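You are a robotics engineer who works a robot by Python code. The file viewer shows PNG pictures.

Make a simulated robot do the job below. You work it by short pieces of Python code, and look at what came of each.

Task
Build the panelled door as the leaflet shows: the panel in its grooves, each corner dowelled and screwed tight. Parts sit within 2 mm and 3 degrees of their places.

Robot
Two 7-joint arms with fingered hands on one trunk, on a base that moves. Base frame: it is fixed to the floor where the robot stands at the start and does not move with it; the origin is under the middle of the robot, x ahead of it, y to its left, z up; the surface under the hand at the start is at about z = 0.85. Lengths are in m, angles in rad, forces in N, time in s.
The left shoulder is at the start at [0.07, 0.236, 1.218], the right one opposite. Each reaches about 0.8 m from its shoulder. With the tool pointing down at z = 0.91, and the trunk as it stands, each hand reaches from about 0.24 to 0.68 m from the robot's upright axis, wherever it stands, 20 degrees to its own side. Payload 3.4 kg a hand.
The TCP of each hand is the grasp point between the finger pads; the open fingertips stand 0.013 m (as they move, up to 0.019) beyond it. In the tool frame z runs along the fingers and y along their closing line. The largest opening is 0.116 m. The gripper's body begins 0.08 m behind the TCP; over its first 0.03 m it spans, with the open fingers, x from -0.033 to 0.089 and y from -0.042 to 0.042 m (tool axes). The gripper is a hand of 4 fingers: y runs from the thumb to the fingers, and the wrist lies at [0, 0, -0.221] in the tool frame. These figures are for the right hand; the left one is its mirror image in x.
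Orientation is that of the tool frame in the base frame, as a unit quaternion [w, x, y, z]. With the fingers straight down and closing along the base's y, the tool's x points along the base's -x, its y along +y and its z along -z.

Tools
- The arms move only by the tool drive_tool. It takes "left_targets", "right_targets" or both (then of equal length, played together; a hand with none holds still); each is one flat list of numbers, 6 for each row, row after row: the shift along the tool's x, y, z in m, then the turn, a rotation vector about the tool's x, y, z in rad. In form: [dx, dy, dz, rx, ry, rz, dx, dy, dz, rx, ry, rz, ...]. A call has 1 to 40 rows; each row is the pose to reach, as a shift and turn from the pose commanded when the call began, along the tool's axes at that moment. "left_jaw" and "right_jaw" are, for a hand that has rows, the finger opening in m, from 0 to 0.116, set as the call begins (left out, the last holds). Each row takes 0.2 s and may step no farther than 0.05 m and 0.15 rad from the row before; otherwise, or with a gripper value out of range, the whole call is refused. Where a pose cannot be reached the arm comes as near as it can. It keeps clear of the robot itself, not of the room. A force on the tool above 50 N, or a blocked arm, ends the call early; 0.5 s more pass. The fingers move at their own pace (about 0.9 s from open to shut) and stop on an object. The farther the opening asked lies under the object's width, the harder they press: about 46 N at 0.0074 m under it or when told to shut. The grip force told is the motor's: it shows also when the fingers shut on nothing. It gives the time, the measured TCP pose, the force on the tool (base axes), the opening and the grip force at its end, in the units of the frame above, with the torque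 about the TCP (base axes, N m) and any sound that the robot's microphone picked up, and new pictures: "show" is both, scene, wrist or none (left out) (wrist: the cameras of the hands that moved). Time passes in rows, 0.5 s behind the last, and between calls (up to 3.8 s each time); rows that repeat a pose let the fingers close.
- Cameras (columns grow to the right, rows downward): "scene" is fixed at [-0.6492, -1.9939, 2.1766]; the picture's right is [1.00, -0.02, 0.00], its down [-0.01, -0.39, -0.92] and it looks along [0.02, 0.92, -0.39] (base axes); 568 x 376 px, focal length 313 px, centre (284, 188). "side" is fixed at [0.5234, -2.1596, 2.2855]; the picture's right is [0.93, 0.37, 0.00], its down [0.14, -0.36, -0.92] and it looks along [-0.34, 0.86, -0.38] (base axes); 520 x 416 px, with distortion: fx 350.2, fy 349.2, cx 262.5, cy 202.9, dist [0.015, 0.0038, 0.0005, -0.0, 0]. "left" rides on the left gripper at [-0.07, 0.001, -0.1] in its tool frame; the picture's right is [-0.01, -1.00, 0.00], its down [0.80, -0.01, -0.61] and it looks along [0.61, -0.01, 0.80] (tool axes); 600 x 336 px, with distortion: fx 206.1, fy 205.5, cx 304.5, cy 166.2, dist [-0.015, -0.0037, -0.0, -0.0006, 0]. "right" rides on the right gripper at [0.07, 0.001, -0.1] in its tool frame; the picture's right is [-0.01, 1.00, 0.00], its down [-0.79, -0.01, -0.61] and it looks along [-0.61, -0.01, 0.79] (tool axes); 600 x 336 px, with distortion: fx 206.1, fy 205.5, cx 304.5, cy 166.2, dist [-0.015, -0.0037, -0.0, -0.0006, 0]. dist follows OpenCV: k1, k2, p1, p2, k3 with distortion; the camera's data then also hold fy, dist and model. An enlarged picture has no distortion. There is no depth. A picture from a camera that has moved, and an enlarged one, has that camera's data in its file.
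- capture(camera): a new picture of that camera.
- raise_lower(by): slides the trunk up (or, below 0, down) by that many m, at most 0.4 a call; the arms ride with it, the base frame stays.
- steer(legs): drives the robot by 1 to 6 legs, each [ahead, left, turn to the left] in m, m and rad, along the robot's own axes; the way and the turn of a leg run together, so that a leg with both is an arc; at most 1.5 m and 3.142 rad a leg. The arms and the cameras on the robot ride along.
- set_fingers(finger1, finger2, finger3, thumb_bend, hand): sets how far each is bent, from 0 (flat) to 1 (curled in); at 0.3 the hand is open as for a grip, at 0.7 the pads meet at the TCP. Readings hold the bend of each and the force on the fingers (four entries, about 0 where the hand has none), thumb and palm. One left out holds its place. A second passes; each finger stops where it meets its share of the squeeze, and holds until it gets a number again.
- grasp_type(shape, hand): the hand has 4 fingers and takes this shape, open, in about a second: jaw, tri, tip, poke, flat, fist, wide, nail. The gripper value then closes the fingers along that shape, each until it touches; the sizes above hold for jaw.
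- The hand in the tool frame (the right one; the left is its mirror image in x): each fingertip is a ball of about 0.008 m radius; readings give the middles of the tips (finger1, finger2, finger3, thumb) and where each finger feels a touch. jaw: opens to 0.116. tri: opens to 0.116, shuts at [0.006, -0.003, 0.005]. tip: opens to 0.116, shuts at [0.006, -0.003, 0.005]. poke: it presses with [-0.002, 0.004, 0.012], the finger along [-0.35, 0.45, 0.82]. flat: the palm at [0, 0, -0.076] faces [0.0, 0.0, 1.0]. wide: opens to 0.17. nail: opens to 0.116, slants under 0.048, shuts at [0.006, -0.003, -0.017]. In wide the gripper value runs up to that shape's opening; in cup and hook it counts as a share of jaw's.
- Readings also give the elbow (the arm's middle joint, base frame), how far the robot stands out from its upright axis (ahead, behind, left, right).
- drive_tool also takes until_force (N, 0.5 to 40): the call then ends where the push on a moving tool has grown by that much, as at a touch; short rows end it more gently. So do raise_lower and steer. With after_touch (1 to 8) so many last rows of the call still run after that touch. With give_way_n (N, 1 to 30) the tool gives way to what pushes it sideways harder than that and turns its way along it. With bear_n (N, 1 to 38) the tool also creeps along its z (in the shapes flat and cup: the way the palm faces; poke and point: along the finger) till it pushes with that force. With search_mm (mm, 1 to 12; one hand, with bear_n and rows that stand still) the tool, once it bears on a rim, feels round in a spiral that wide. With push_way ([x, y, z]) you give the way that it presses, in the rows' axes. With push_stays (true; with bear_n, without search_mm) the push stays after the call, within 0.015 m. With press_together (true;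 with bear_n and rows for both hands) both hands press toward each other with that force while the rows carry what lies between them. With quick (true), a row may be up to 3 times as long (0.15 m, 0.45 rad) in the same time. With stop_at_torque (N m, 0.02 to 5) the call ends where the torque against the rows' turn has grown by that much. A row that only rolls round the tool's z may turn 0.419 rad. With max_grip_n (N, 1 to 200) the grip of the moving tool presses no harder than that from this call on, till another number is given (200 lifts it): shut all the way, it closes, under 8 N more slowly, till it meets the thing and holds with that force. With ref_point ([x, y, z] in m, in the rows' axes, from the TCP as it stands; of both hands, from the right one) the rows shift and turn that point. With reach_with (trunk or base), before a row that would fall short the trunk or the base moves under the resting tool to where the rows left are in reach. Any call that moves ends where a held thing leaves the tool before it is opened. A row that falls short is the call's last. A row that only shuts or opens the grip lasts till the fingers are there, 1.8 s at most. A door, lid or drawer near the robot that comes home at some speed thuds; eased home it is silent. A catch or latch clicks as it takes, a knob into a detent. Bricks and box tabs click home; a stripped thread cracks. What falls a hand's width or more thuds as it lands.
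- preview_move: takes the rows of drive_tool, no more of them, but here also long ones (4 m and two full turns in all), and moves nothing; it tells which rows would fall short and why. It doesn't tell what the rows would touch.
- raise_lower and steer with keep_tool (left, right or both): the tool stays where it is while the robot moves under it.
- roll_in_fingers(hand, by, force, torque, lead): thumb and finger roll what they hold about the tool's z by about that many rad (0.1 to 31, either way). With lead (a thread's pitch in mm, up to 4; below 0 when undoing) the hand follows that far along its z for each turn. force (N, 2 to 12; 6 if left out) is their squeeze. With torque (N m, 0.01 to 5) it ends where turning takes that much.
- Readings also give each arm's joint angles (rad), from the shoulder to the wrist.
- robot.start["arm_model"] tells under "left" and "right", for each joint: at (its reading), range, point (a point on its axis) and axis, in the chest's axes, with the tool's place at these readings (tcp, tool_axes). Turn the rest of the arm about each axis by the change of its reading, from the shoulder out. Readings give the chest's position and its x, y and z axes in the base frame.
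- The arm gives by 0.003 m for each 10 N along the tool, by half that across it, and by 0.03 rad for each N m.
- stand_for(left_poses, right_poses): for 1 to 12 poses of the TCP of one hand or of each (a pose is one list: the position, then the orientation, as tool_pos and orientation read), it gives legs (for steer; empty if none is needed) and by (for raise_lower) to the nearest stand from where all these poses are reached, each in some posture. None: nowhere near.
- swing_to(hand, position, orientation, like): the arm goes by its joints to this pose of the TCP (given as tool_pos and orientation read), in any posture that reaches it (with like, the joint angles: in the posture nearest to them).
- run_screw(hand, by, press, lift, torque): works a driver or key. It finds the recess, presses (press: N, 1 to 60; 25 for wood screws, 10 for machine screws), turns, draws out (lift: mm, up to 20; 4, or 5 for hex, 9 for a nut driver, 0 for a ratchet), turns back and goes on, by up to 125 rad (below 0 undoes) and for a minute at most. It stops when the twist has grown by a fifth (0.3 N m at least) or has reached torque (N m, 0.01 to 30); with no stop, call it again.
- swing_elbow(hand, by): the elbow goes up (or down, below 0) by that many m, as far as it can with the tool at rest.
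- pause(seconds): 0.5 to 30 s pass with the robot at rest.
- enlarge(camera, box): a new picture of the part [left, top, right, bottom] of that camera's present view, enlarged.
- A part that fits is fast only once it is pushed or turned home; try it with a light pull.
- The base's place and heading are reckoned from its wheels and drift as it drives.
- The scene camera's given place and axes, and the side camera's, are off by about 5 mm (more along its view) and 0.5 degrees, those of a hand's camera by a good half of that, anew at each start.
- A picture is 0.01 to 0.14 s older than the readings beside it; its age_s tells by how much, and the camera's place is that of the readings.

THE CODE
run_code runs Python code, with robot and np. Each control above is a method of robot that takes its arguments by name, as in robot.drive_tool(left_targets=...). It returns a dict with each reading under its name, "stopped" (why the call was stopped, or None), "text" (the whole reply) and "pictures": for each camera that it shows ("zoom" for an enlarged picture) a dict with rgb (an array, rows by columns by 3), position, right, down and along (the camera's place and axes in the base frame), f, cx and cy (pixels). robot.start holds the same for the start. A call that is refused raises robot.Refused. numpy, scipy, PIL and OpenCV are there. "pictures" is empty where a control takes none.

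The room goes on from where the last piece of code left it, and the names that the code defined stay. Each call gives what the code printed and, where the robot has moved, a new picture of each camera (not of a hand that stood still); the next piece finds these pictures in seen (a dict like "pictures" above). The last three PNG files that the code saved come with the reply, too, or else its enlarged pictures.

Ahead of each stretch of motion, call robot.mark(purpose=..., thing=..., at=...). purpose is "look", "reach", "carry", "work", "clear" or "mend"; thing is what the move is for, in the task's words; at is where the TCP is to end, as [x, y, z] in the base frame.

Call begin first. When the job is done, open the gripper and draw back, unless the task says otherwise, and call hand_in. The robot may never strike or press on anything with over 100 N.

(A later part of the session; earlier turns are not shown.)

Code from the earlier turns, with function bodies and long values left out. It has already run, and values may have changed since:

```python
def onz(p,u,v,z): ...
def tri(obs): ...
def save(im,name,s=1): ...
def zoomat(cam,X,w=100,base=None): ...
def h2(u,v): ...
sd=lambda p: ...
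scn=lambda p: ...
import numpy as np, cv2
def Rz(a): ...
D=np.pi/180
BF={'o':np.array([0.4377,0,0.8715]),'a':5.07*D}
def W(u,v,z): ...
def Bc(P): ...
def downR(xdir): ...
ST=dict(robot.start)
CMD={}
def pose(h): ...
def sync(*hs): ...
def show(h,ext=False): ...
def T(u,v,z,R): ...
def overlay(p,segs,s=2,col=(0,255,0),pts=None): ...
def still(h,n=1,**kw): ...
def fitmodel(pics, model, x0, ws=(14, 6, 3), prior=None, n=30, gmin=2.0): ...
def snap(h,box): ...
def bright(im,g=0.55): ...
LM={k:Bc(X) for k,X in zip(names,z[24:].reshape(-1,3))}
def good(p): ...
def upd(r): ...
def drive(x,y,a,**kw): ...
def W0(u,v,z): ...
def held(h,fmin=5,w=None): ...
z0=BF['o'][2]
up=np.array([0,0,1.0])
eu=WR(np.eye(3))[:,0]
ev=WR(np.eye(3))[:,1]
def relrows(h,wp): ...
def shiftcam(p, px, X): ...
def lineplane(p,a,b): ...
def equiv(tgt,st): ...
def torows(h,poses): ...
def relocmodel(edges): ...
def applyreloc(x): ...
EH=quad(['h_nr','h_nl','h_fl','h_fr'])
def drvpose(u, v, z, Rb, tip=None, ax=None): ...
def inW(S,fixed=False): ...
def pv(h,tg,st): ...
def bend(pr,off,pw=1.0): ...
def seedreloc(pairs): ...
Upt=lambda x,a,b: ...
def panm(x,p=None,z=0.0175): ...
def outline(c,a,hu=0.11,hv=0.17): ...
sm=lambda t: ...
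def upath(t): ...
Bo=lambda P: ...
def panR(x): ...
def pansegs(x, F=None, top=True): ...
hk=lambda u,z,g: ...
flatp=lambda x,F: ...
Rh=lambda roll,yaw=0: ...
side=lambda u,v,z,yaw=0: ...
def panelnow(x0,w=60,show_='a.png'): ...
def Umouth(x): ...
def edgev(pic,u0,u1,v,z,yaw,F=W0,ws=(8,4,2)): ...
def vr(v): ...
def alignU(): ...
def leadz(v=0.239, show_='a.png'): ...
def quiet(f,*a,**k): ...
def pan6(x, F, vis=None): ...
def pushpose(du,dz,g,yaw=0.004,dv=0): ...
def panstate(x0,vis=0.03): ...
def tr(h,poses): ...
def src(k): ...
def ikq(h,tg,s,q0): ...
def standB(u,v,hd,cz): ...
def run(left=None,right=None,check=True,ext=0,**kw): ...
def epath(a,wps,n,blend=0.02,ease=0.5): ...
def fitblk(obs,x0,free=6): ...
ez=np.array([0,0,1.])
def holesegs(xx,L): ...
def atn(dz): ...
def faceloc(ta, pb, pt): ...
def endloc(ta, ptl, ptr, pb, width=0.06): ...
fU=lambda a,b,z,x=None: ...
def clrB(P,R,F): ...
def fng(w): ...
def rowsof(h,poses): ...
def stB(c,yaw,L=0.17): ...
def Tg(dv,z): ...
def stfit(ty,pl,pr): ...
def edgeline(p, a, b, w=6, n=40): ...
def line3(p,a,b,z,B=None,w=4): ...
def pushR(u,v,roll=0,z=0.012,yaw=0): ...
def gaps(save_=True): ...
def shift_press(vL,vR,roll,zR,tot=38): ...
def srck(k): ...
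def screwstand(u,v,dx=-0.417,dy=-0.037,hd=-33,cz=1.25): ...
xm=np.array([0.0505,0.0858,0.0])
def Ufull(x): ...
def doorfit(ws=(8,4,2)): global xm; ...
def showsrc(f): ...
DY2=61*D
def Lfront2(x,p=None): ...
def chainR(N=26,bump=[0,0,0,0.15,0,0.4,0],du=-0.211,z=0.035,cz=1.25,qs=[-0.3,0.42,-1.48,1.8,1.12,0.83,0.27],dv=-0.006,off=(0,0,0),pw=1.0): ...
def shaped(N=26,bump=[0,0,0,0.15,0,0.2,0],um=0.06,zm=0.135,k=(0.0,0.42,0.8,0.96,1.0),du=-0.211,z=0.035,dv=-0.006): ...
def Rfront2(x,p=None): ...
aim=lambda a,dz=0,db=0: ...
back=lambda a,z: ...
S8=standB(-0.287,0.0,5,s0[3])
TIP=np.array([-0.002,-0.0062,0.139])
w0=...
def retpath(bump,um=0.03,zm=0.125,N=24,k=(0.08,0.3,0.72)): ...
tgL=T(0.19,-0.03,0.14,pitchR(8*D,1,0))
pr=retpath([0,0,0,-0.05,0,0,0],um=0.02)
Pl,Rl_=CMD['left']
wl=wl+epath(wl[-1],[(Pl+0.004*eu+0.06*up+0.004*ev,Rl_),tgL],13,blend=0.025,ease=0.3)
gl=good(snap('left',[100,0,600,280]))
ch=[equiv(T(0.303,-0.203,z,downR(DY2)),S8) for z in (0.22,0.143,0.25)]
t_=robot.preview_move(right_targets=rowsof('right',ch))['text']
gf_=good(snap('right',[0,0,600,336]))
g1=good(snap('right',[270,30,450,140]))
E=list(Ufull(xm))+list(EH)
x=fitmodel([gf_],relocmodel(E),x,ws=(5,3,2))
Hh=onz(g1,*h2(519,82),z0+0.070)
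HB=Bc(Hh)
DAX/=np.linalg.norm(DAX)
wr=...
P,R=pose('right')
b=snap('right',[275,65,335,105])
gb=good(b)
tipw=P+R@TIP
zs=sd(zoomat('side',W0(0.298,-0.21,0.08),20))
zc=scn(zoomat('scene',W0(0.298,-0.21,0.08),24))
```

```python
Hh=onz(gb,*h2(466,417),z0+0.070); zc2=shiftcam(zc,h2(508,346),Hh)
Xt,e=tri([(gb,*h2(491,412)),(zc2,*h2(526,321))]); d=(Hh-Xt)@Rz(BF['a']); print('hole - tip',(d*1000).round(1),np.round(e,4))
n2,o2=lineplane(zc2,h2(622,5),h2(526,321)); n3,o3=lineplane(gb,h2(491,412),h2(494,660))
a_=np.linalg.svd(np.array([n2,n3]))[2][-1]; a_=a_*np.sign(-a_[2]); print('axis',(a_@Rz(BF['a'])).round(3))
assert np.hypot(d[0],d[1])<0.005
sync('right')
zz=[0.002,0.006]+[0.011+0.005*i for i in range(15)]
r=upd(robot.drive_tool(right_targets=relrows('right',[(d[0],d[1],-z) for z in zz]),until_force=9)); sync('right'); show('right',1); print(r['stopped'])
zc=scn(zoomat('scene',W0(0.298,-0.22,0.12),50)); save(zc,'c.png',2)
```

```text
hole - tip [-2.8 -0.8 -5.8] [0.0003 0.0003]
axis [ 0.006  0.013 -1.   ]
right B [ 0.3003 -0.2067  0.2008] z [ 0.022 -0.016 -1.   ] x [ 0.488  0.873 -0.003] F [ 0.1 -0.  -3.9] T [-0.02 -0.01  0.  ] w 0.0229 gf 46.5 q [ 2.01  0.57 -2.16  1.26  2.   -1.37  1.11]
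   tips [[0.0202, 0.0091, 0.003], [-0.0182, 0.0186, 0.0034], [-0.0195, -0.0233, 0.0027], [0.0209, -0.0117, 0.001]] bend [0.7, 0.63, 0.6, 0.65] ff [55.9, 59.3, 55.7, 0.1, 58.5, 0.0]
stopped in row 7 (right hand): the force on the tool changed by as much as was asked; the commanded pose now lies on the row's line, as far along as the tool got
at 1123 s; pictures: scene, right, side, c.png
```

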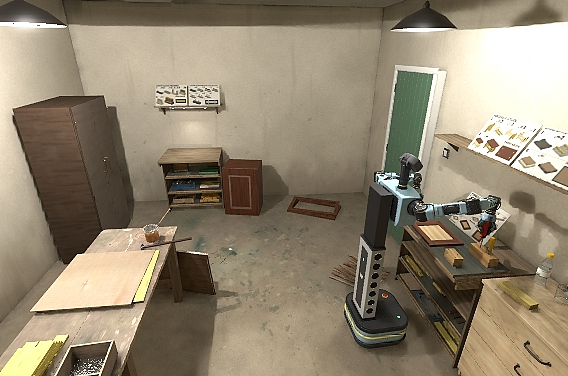

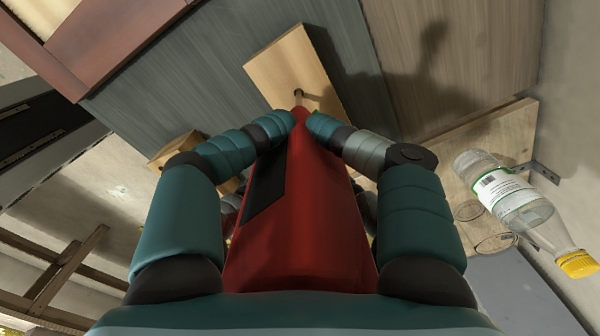

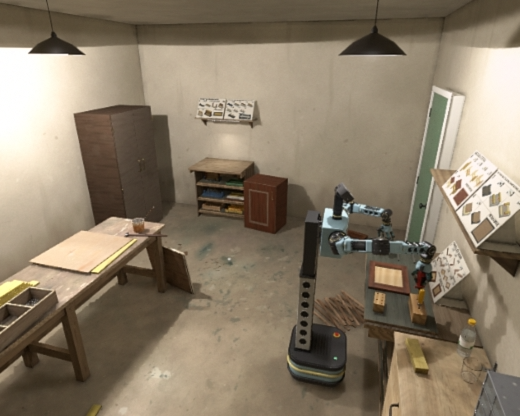

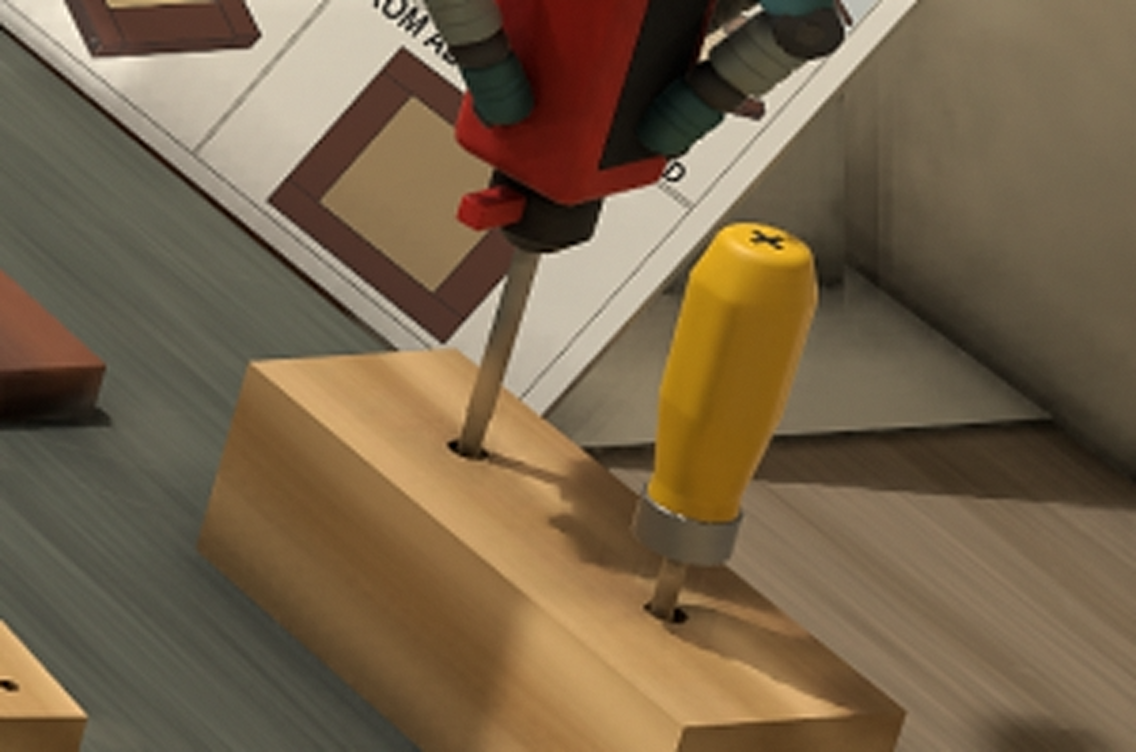

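```python
P,R=pose('right'); b=snap('right',[283,78,318,104]); gb=good(b); tipw=P+R@TIP; print('tip',Bc(tipw))
im=bright(gb,0.7); gb2=dict(gb,rgb=im['rgb'] if isinstance(im,dict) else im)
save(overlay(gb2,[],2,pts=[Hh,P+R@(TIP-DAX*(0.07-Bc(tipw)[2]))]),'a.png')
zc=scn(zoomat('scene',W0(0.298,-0.208,0.075),8)); save(zc,'b.png',2)
zs=sd(zoomat('side',W0(0.298,-0.208,0.075),8)); save(zs,'c.png',2)
print(r['text'][-900:])
```

```text
tip [ 0.2969 -0.2076  0.0617]
 0.1, 58.5, 0.0]
right_fingertips: [[0.0202, 0.0091, 0.003], [-0.0182, 0.0186, 0.0034], [-0.0195, -0.0233, 0.0027], [0.0209, -0.0117, 0.001]]
right_touch: [[0.0149, 0.0063, 0.0031], [-0.016, 0.0153, 0.0033], [-0.0162, -0.0198, 0.0031], [0.0176, -0.0075, 0.0008]]
right_joint angles: [2.012, 0.572, -2.157, 1.265, 2.002, -1.374, 1.114]
right_elbow: [0.4989, -0.3557, 1.3376]
right joints allow a turn about the tool's z of: [1.92, -4.014]
trunk travel left (down, up): [-0.756, 0.184]
robot x, y, heading: [0.1526, -0.0403, 0.151]
stands out: [0.635, 0.263, 0.57, 0.44]
chest position: [0.1561, -0.0369, 1.2484]
chest axes: [[0.9889, 0.1488, -0.0033], [-0.1488, 0.9889, -0.0004], [0.0032, 0.0009, 1.0]]
stops so far: 1, the hardest at 51 N
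stopped in row 7 (right hand): the force on the tool changed by as much as was asked; the commanded pose now lies on the row's line, as far along as the tool got
at 1123 s; pictures: a.png, b.png, c.png
```

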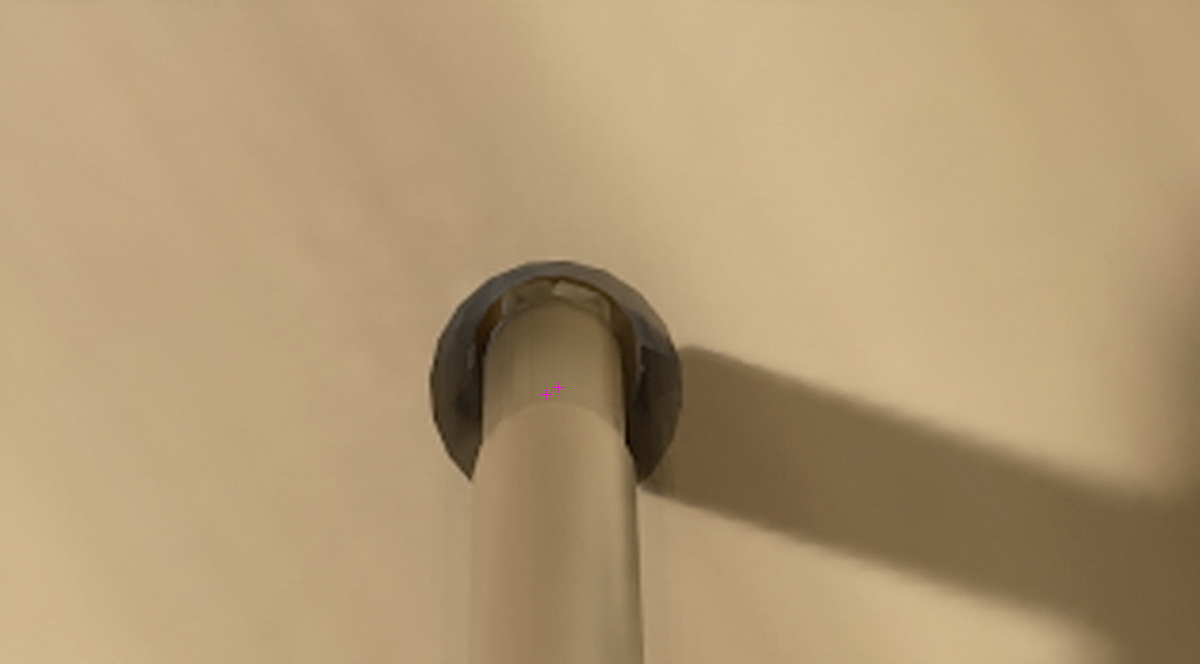

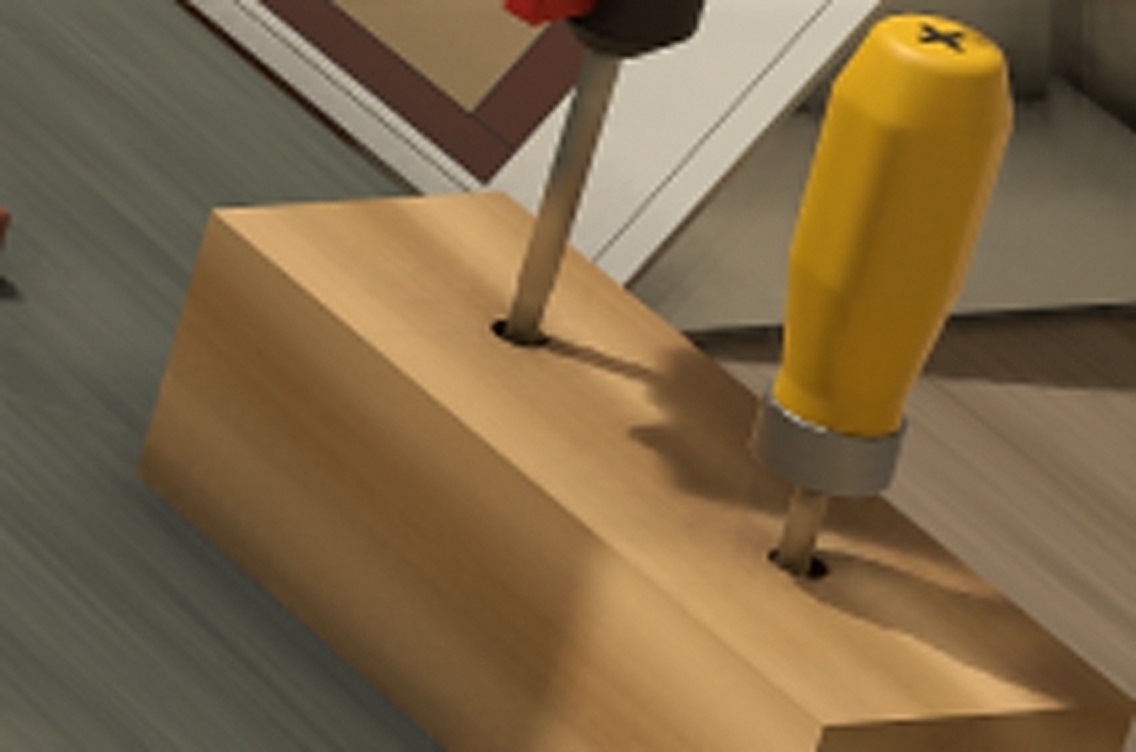

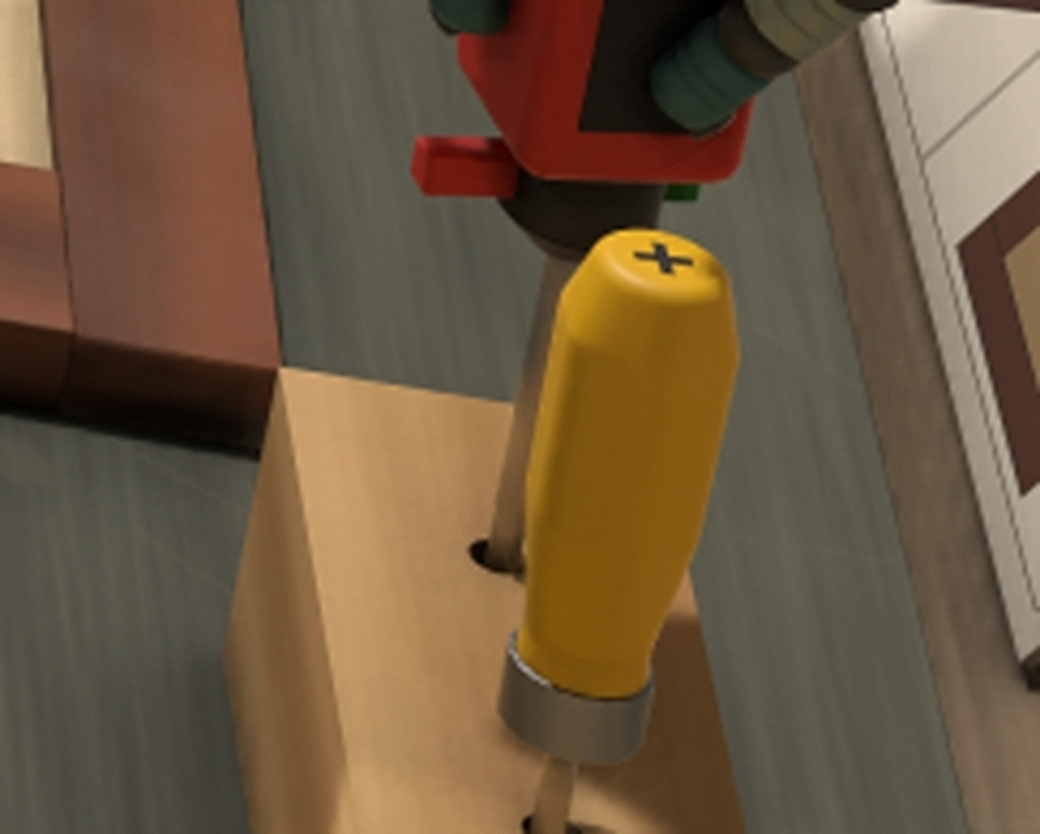

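```python
Hh=onz(gb,*h2(556,385),z0+0.070)
for zt in (0.060,0.0617,0.063):
    Xt=onz(gb,*h2(556,312),z0+zt); print(zt,'tip - hole',((Xt-Hh)@Rz(BF['a'])*1000).round(1),'in tool',(R.T@(Xt-Hh)*1000).round(1))
zc2=shiftcam(zc,h2(519,333),Hh); zs2=shiftcam(zs,h2(497,555),Hh)
n2,o2=lineplane(zc2,h2(603,62),h2(526,325)); n1,o1=lineplane(zs2,h2(563,262),h2(507,545)); n3,o3=lineplane(gb,h2(556,312),h2(556,660))
for nm,(A,B) in dict(scene_hand=([n2,n3],[n2@zc2['position'],n3@gb['position']]),side_hand=([n1,n3],[n1@zs2['position'],n3@gb['position']])).items():
    X=np.linalg.solve(np.array(A+[ez]),np.array(B+[z0+0.07])); print(nm,'shaft at rim - hole',((X-Hh)@Rz(BF['a'])*1000).round(1))
```

```text
0.06 tip - hole [  0.   0. -10.] in tool [ 0.1 -0.2 10. ]
0.0617 tip - hole [ 0.3  0.5 -8.3] in tool [ 0.6 -0.2  8.3]
0.063 tip - hole [ 0.5  0.8 -7. ] in tool [ 1.  -0.1  7. ]
scene_hand shaft at rim - hole [-2.  -3.4  0. ]
side_hand shaft at rim - hole [2.2 3.8 0. ]
at 1123 s; pictures: none, as the robot has not moved
```

```python
sync('right')
zz=[0.0,0.004]+[0.008+0.005*i for i in range(12)]
r=upd(robot.drive_tool(right_targets=relrows('right',[(-0.0009,-0.001,-z) for z in zz]),until_force=9)); sync('right'); show('right',1); print(r['stopped'])
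zc=scn(zoomat('scene',W0(0.298,-0.22,0.12),50)); save(zc,'c.png',2)
b=snap('right',[278,78,323,120]); save(bright(b,0.7),'a.png',2)
```

```text
right B [ 0.2993 -0.2066  0.1466] z [ 0.024 -0.015 -1.   ] x [ 0.488  0.873 -0.001] F [ 0.3 -0.1  1.6] T [ 0.04 -0.05  0.01] w 0.0228 gf 46.6 q [ 1.87  0.6  -2.1   1.28  1.9  -1.3   1.14]
   tips [[0.0202, 0.0091, 0.003], [-0.0182, 0.0186, 0.0034], [-0.0195, -0.0233, 0.0027], [0.0209, -0.0117, 0.001]] bend [0.7, 0.63, 0.6, 0.65] ff [57.5, 59.4, 55.0, 0.1, 56.8, 0.0]
stopped in row 14 (right hand): the force on the tool changed by as much as was asked; the commanded pose now lies on the row's line, as far along as the tool got
at 1126 s; pictures: scene, right, side, c.png, a.png
```

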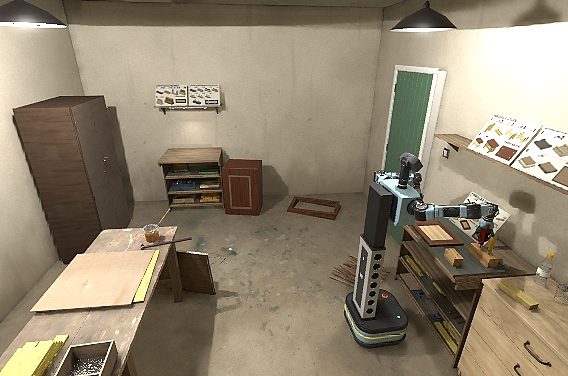

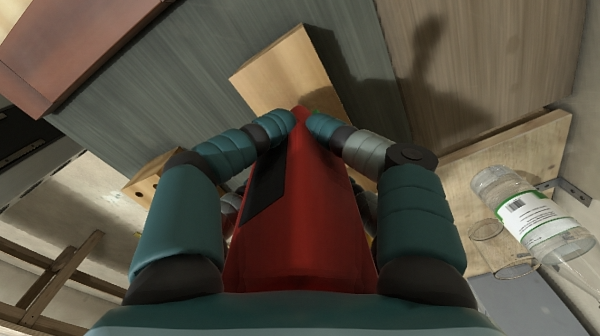

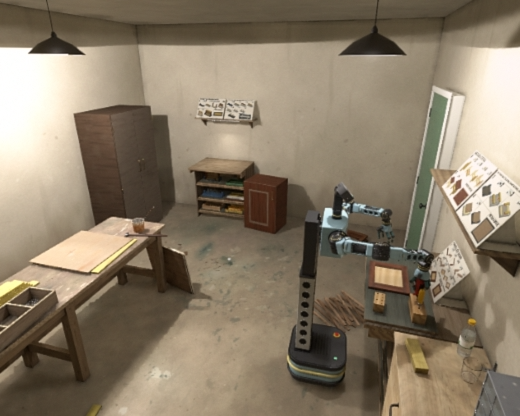

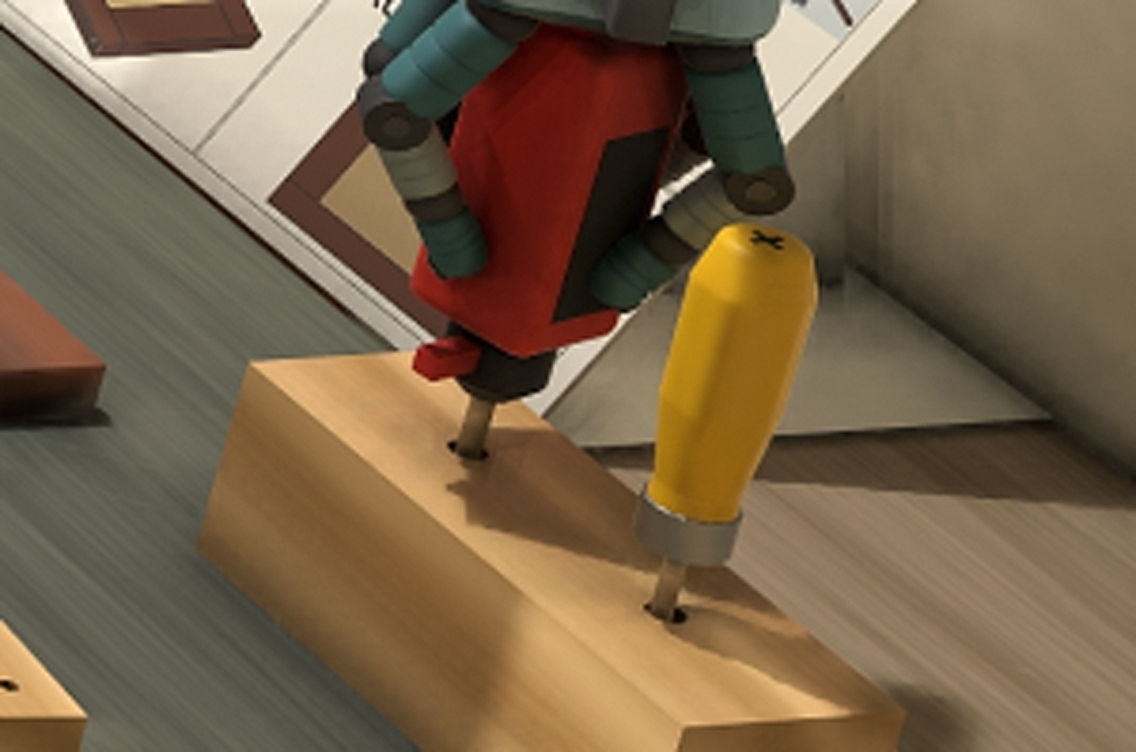

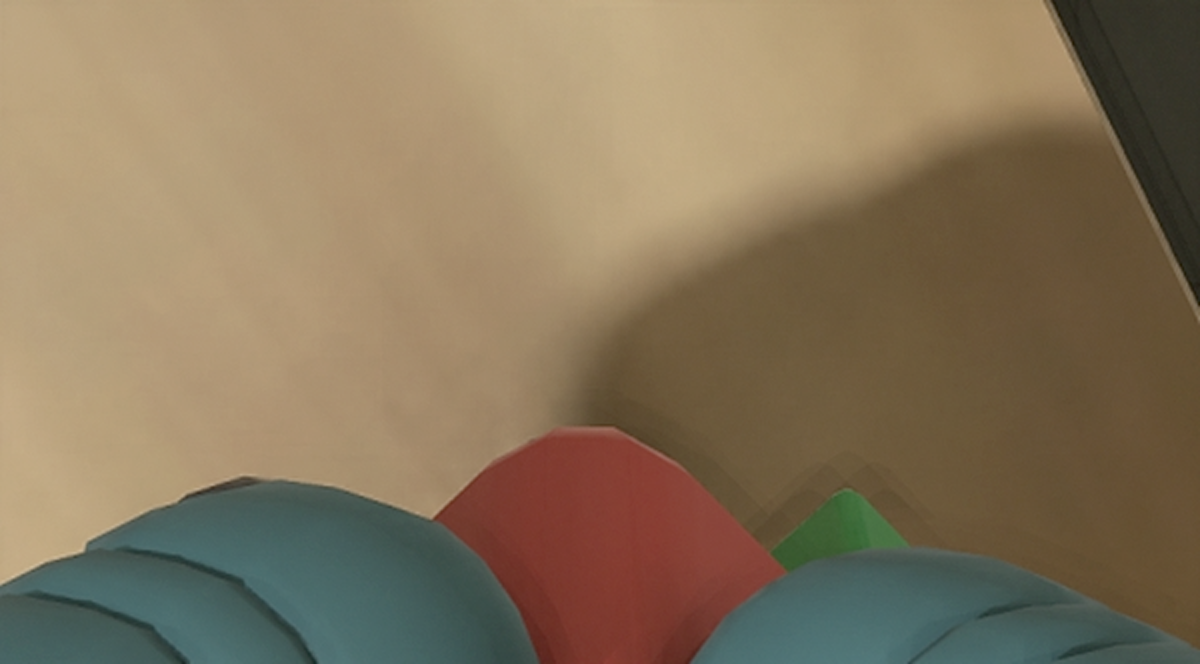

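```python
sync(); P,R=CMD['right']
wr=epath((P,R),[(P+0.118*up,R),T(0.13,-0.2,0.275,downR(DY2))],11,blend=0.012,ease=0.4)
print(np.array([Bc(p).round(3) for p,_ in wr]).tolist()); torows('right',wr)
t_=robot.preview_move(right_targets=rowsof('right',wr))['text']; print(t_[:100]); assert t_.startswith('every row')
robot.mark(purpose='clear',thing='electric driver',at=list(wr[-1][0]))
r=still('right',3,right_jaw=0.06)
assert max(ST['right_finger forces'][:5])<3
r=run(right=wr,ext=1)
zc=scn(zoomat('scene',W0(0.2,-0.1,0.08),90)); save(zc,'c.png',2)
zs=sd(zoomat('side',W0(0.18,0.0,0.03),120)); save(zs,'b.png',2)
```

```text
[[0.299, -0.207, 0.165], [0.299, -0.207, 0.188], [0.299, -0.207, 0.215], [0.299, -0.207, 0.244], [0.289, -0.206, 0.265], [0.258, -0.205, 0.267], [0.227, -0.204, 0.269], [0.198, -0.203, 0.271], [0.171, -0.202, 0.272], [0.148, -0.201, 0.274], [0.13, -0.2, 0.275]]
right max step 0.031 0.005
every row is in reach
right fingertips at the last pose, as now bent (base frame): [[0.602, -0.182, 
right B [ 0.2989 -0.2095  0.1466] z [ 0.022 -0.016 -1.   ] x [ 0.488  0.873 -0.003] F [-0.9  0.3  0.4] T [ 0.02 -0.02  0.03] w 0.0605 gf 0.1 q [ 1.87  0.6  -2.1   1.28  1.89 -1.3   1.14]
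   tips [[0.0196, 0.0375, 0.0033], [-0.0194, 0.0392, 0.0042], [-0.0185, -0.038, 0.0052], [0.0184, -0.0385, 0.0055]] bend [0.49, 0.49, 0.49, 0.49] ff [0.1, 0.0, 0.0, 0.0, 0.1, 0.1]
stopped: None | right joints allow a turn about the tool's z of: [1.92, -4.014] | stops so far: 1, the hardest at 51 N
right B [ 0.1298 -0.2016  0.2755] z [ 0.002  0.001 -1.   ] x [0.484 0.875 0.002] F [-0.  -0.1  0.8] T [ 0.03 -0.    0.  ] w 0.0603 gf 0.0 q [ 2.3   1.   -2.02  2.03  1.99 -1.57  1.51]
   tips [[0.0196, 0.0375, 0.0033], [-0.0194, 0.0392, 0.0042], [-0.0185, -0.038, 0.0052], [0.0184, -0.0385, 0.0055]] bend [0.49, 0.49, 0.49, 0.49] ff [0.0, 0.1, 0.1, 0.0, 0.0, 0.1]
   err mm [-0.2 -1.6  0.5] rot [ 0.001 -0.002  0.001]
t 1130.8 stopped: None | stops so far: 1, the hardest at 51 N
at 1131 s; pictures: scene, right, side, c.png, b.png
```

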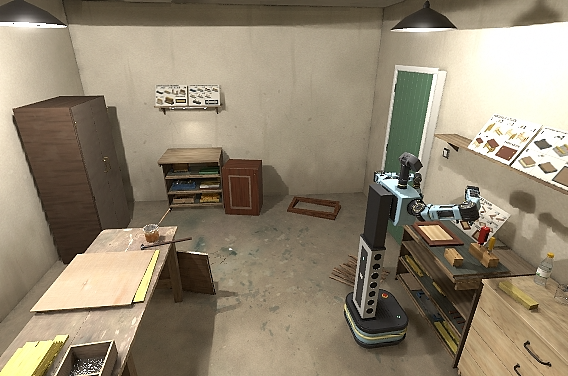

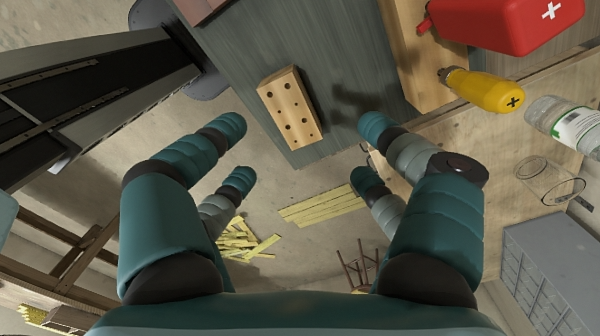

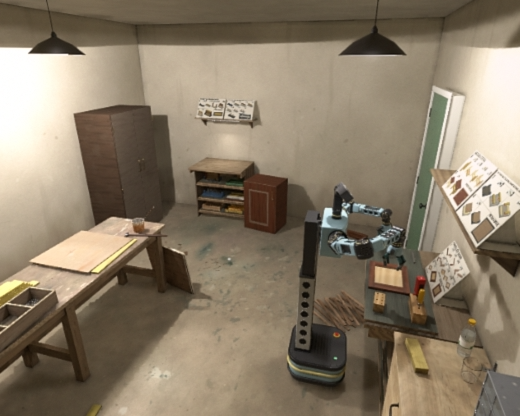

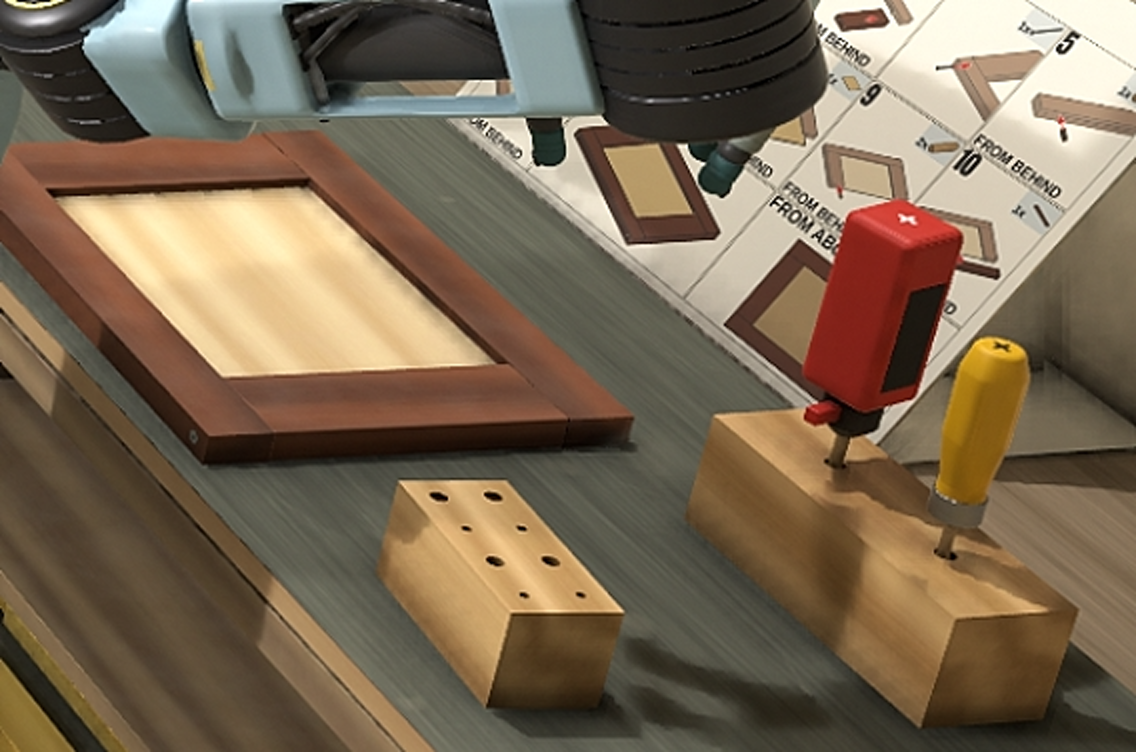

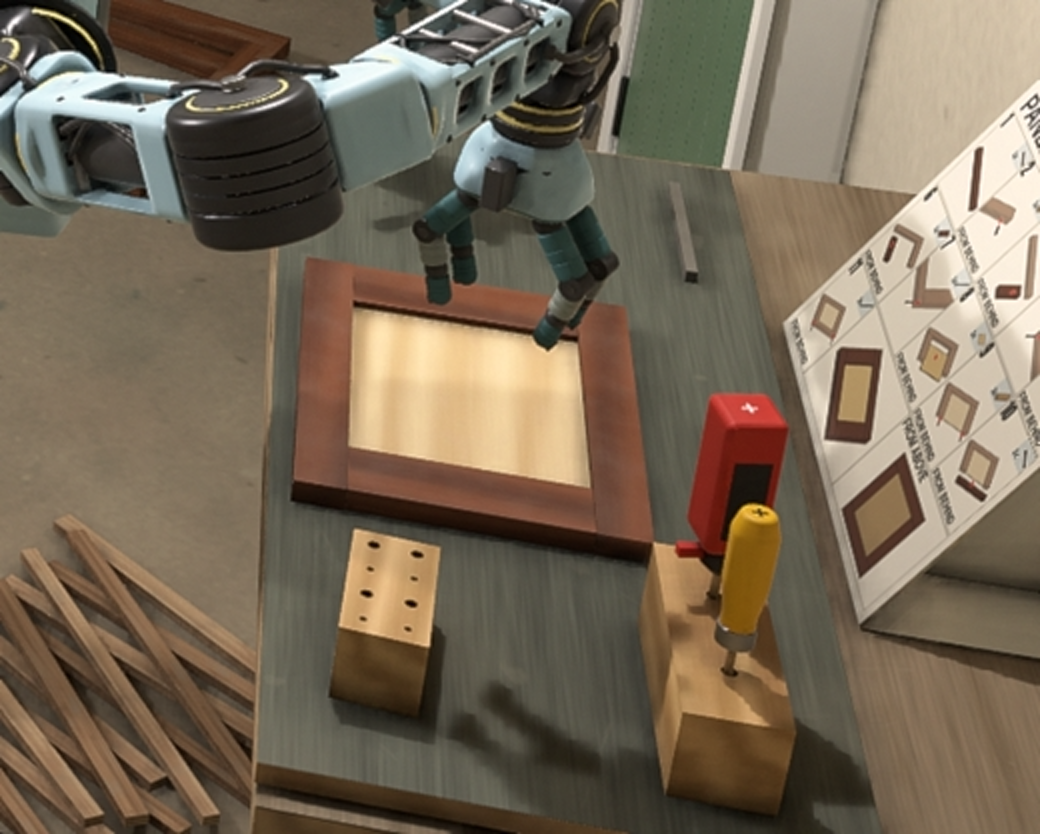

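```python
doorfit()
def mosaic(cam,w):
    ims=[]
    for a,b_ in ((0.0,0.15),(0.18,0.15),(0.0,-0.15),(0.18,-0.15)):
        z=zoomat(cam,W0(*fU(a,b_,0.015)),w); im=z['rgb']; H_,W_=im.shape[:2]; ims.append(im[H_//2-110:H_//2+110,W_//2-150:W_//2+150])
    return np.vstack([np.hstack(ims[:2]),np.hstack(ims[2:])])
save(mosaic('side',20),'a.png',2); save(mosaic('scene',20),'b.png',2)
g=good(snap('left',[0,0,170,100])); save(g,'c.png',2)
# each member fitted by itself in the side camera
zs=sd(zoomat('side',W0(0.15,0.09,0.02),80))
def part(segs):
    def m(x,p=None):
        c_=np.mean([s[0] for s in segs]+[s[1] for s in segs],0); f=lambda q: fU(*(c_+Rz(x[2])@(np.array(q)-c_)+[x[0],x[1],0]))
        return inW([(f(a),f(b_)) for a,b_ in segs],True)
    x=quiet(fitmodel,[zs],m,np.zeros(3),ws=(4,2),prior=[0.01,0.01,0.05]); return (x[:2]*1000).round(1),round(np.degrees(x[2]),2)
z=0.02
print('stile B',part([((-0.04,-0.17,z),(-0.04,0.17,z)),((0,-0.11,z),(0,0.11,z)),((-0.04,0.17,z),(0,0.17,z)),((-0.04,-0.17,z),(0,-0.17,z))]))
print('stile A',part([((0.22,-0.17,z),(0.22,0.17,z)),((0.18,-0.11,z),(0.18,0.06,z)),((0.18,0.17,z),(0.22,0.17,z)),((0.18,-0.17,z),(0.22,-0.17,z))]))
print('left rail',part([((0,0.17,z),(0.18,0.17,z)),((0,0.11,z),(0.18,0.11,z))]))
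print('right rail',part([((0,-0.17,z),(0.18,-0.17,z)),((0,-0.11,z),(0.18,-0.11,z))]))
```

```text
mouth [ 0.0587  0.0919 -0.0165]
stile B (array([0. , 0.7]), np.float64(0.16))
stile A (array([-1.5, -0.9]), np.float64(-0.49))
left rail (array([-0. , -0.4]), np.float64(-0.35))
right rail (array([-0. , -0.5]), np.float64(-0.27))
at 1131 s; pictures: a.png, b.png, c.png
```

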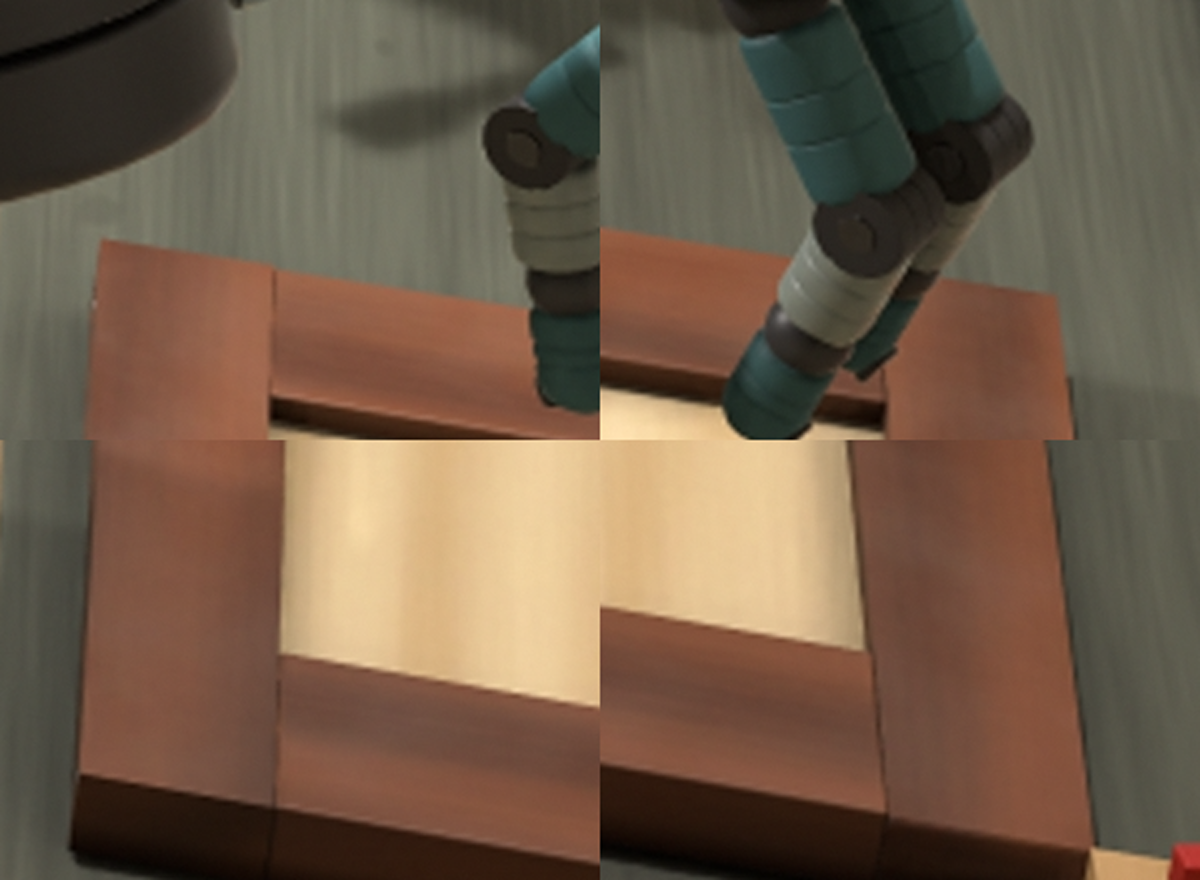

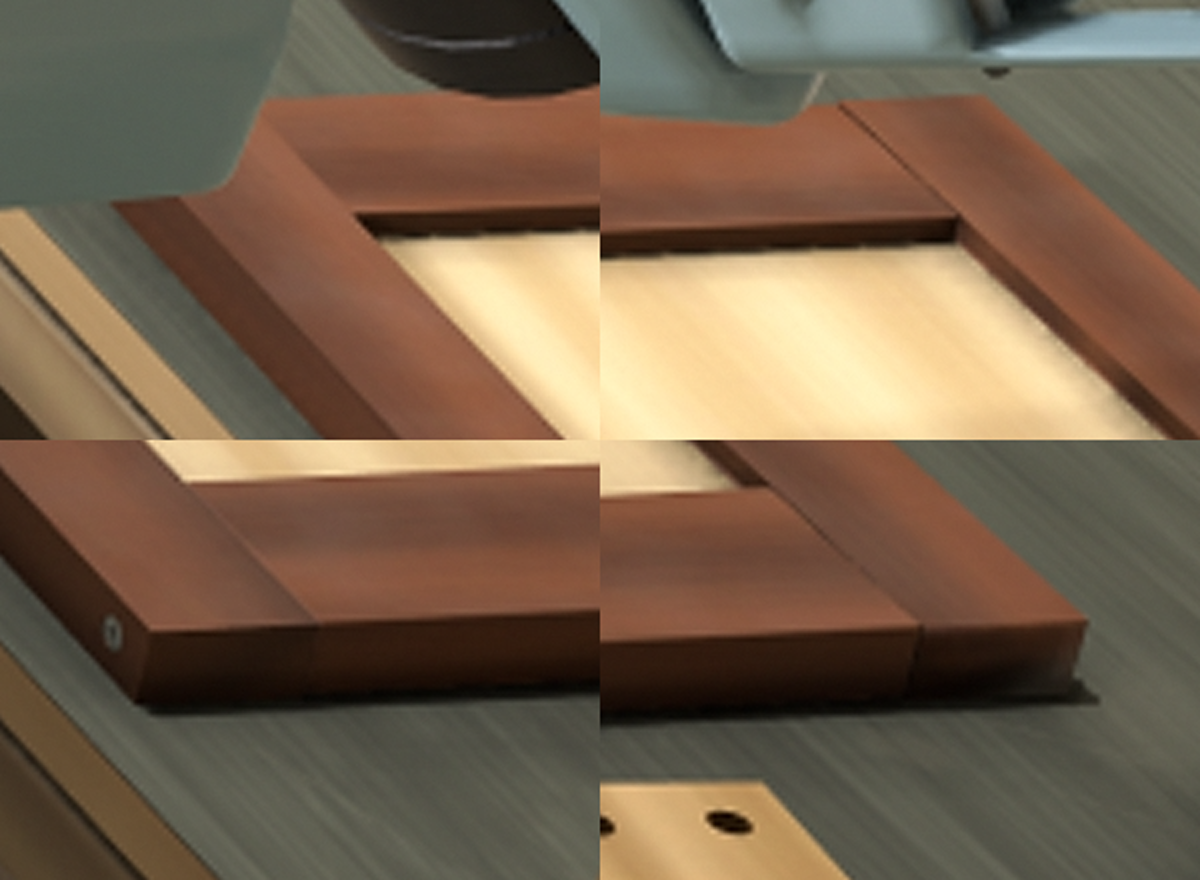

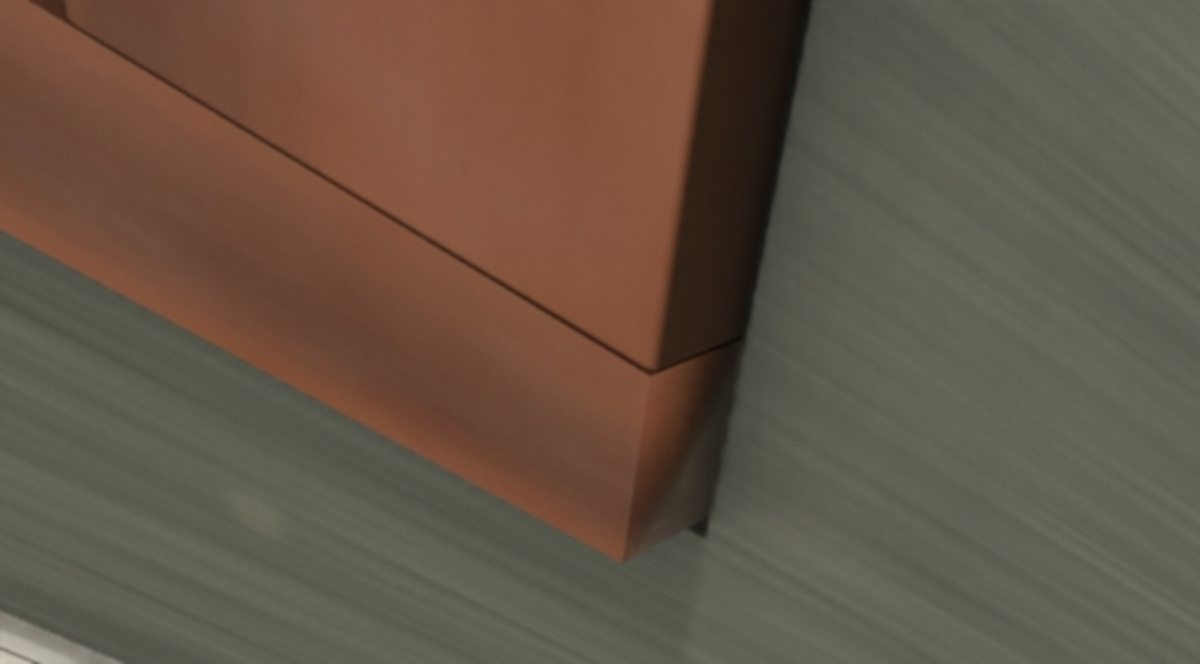

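Request:
hand_in()

```text
Handed in.
```

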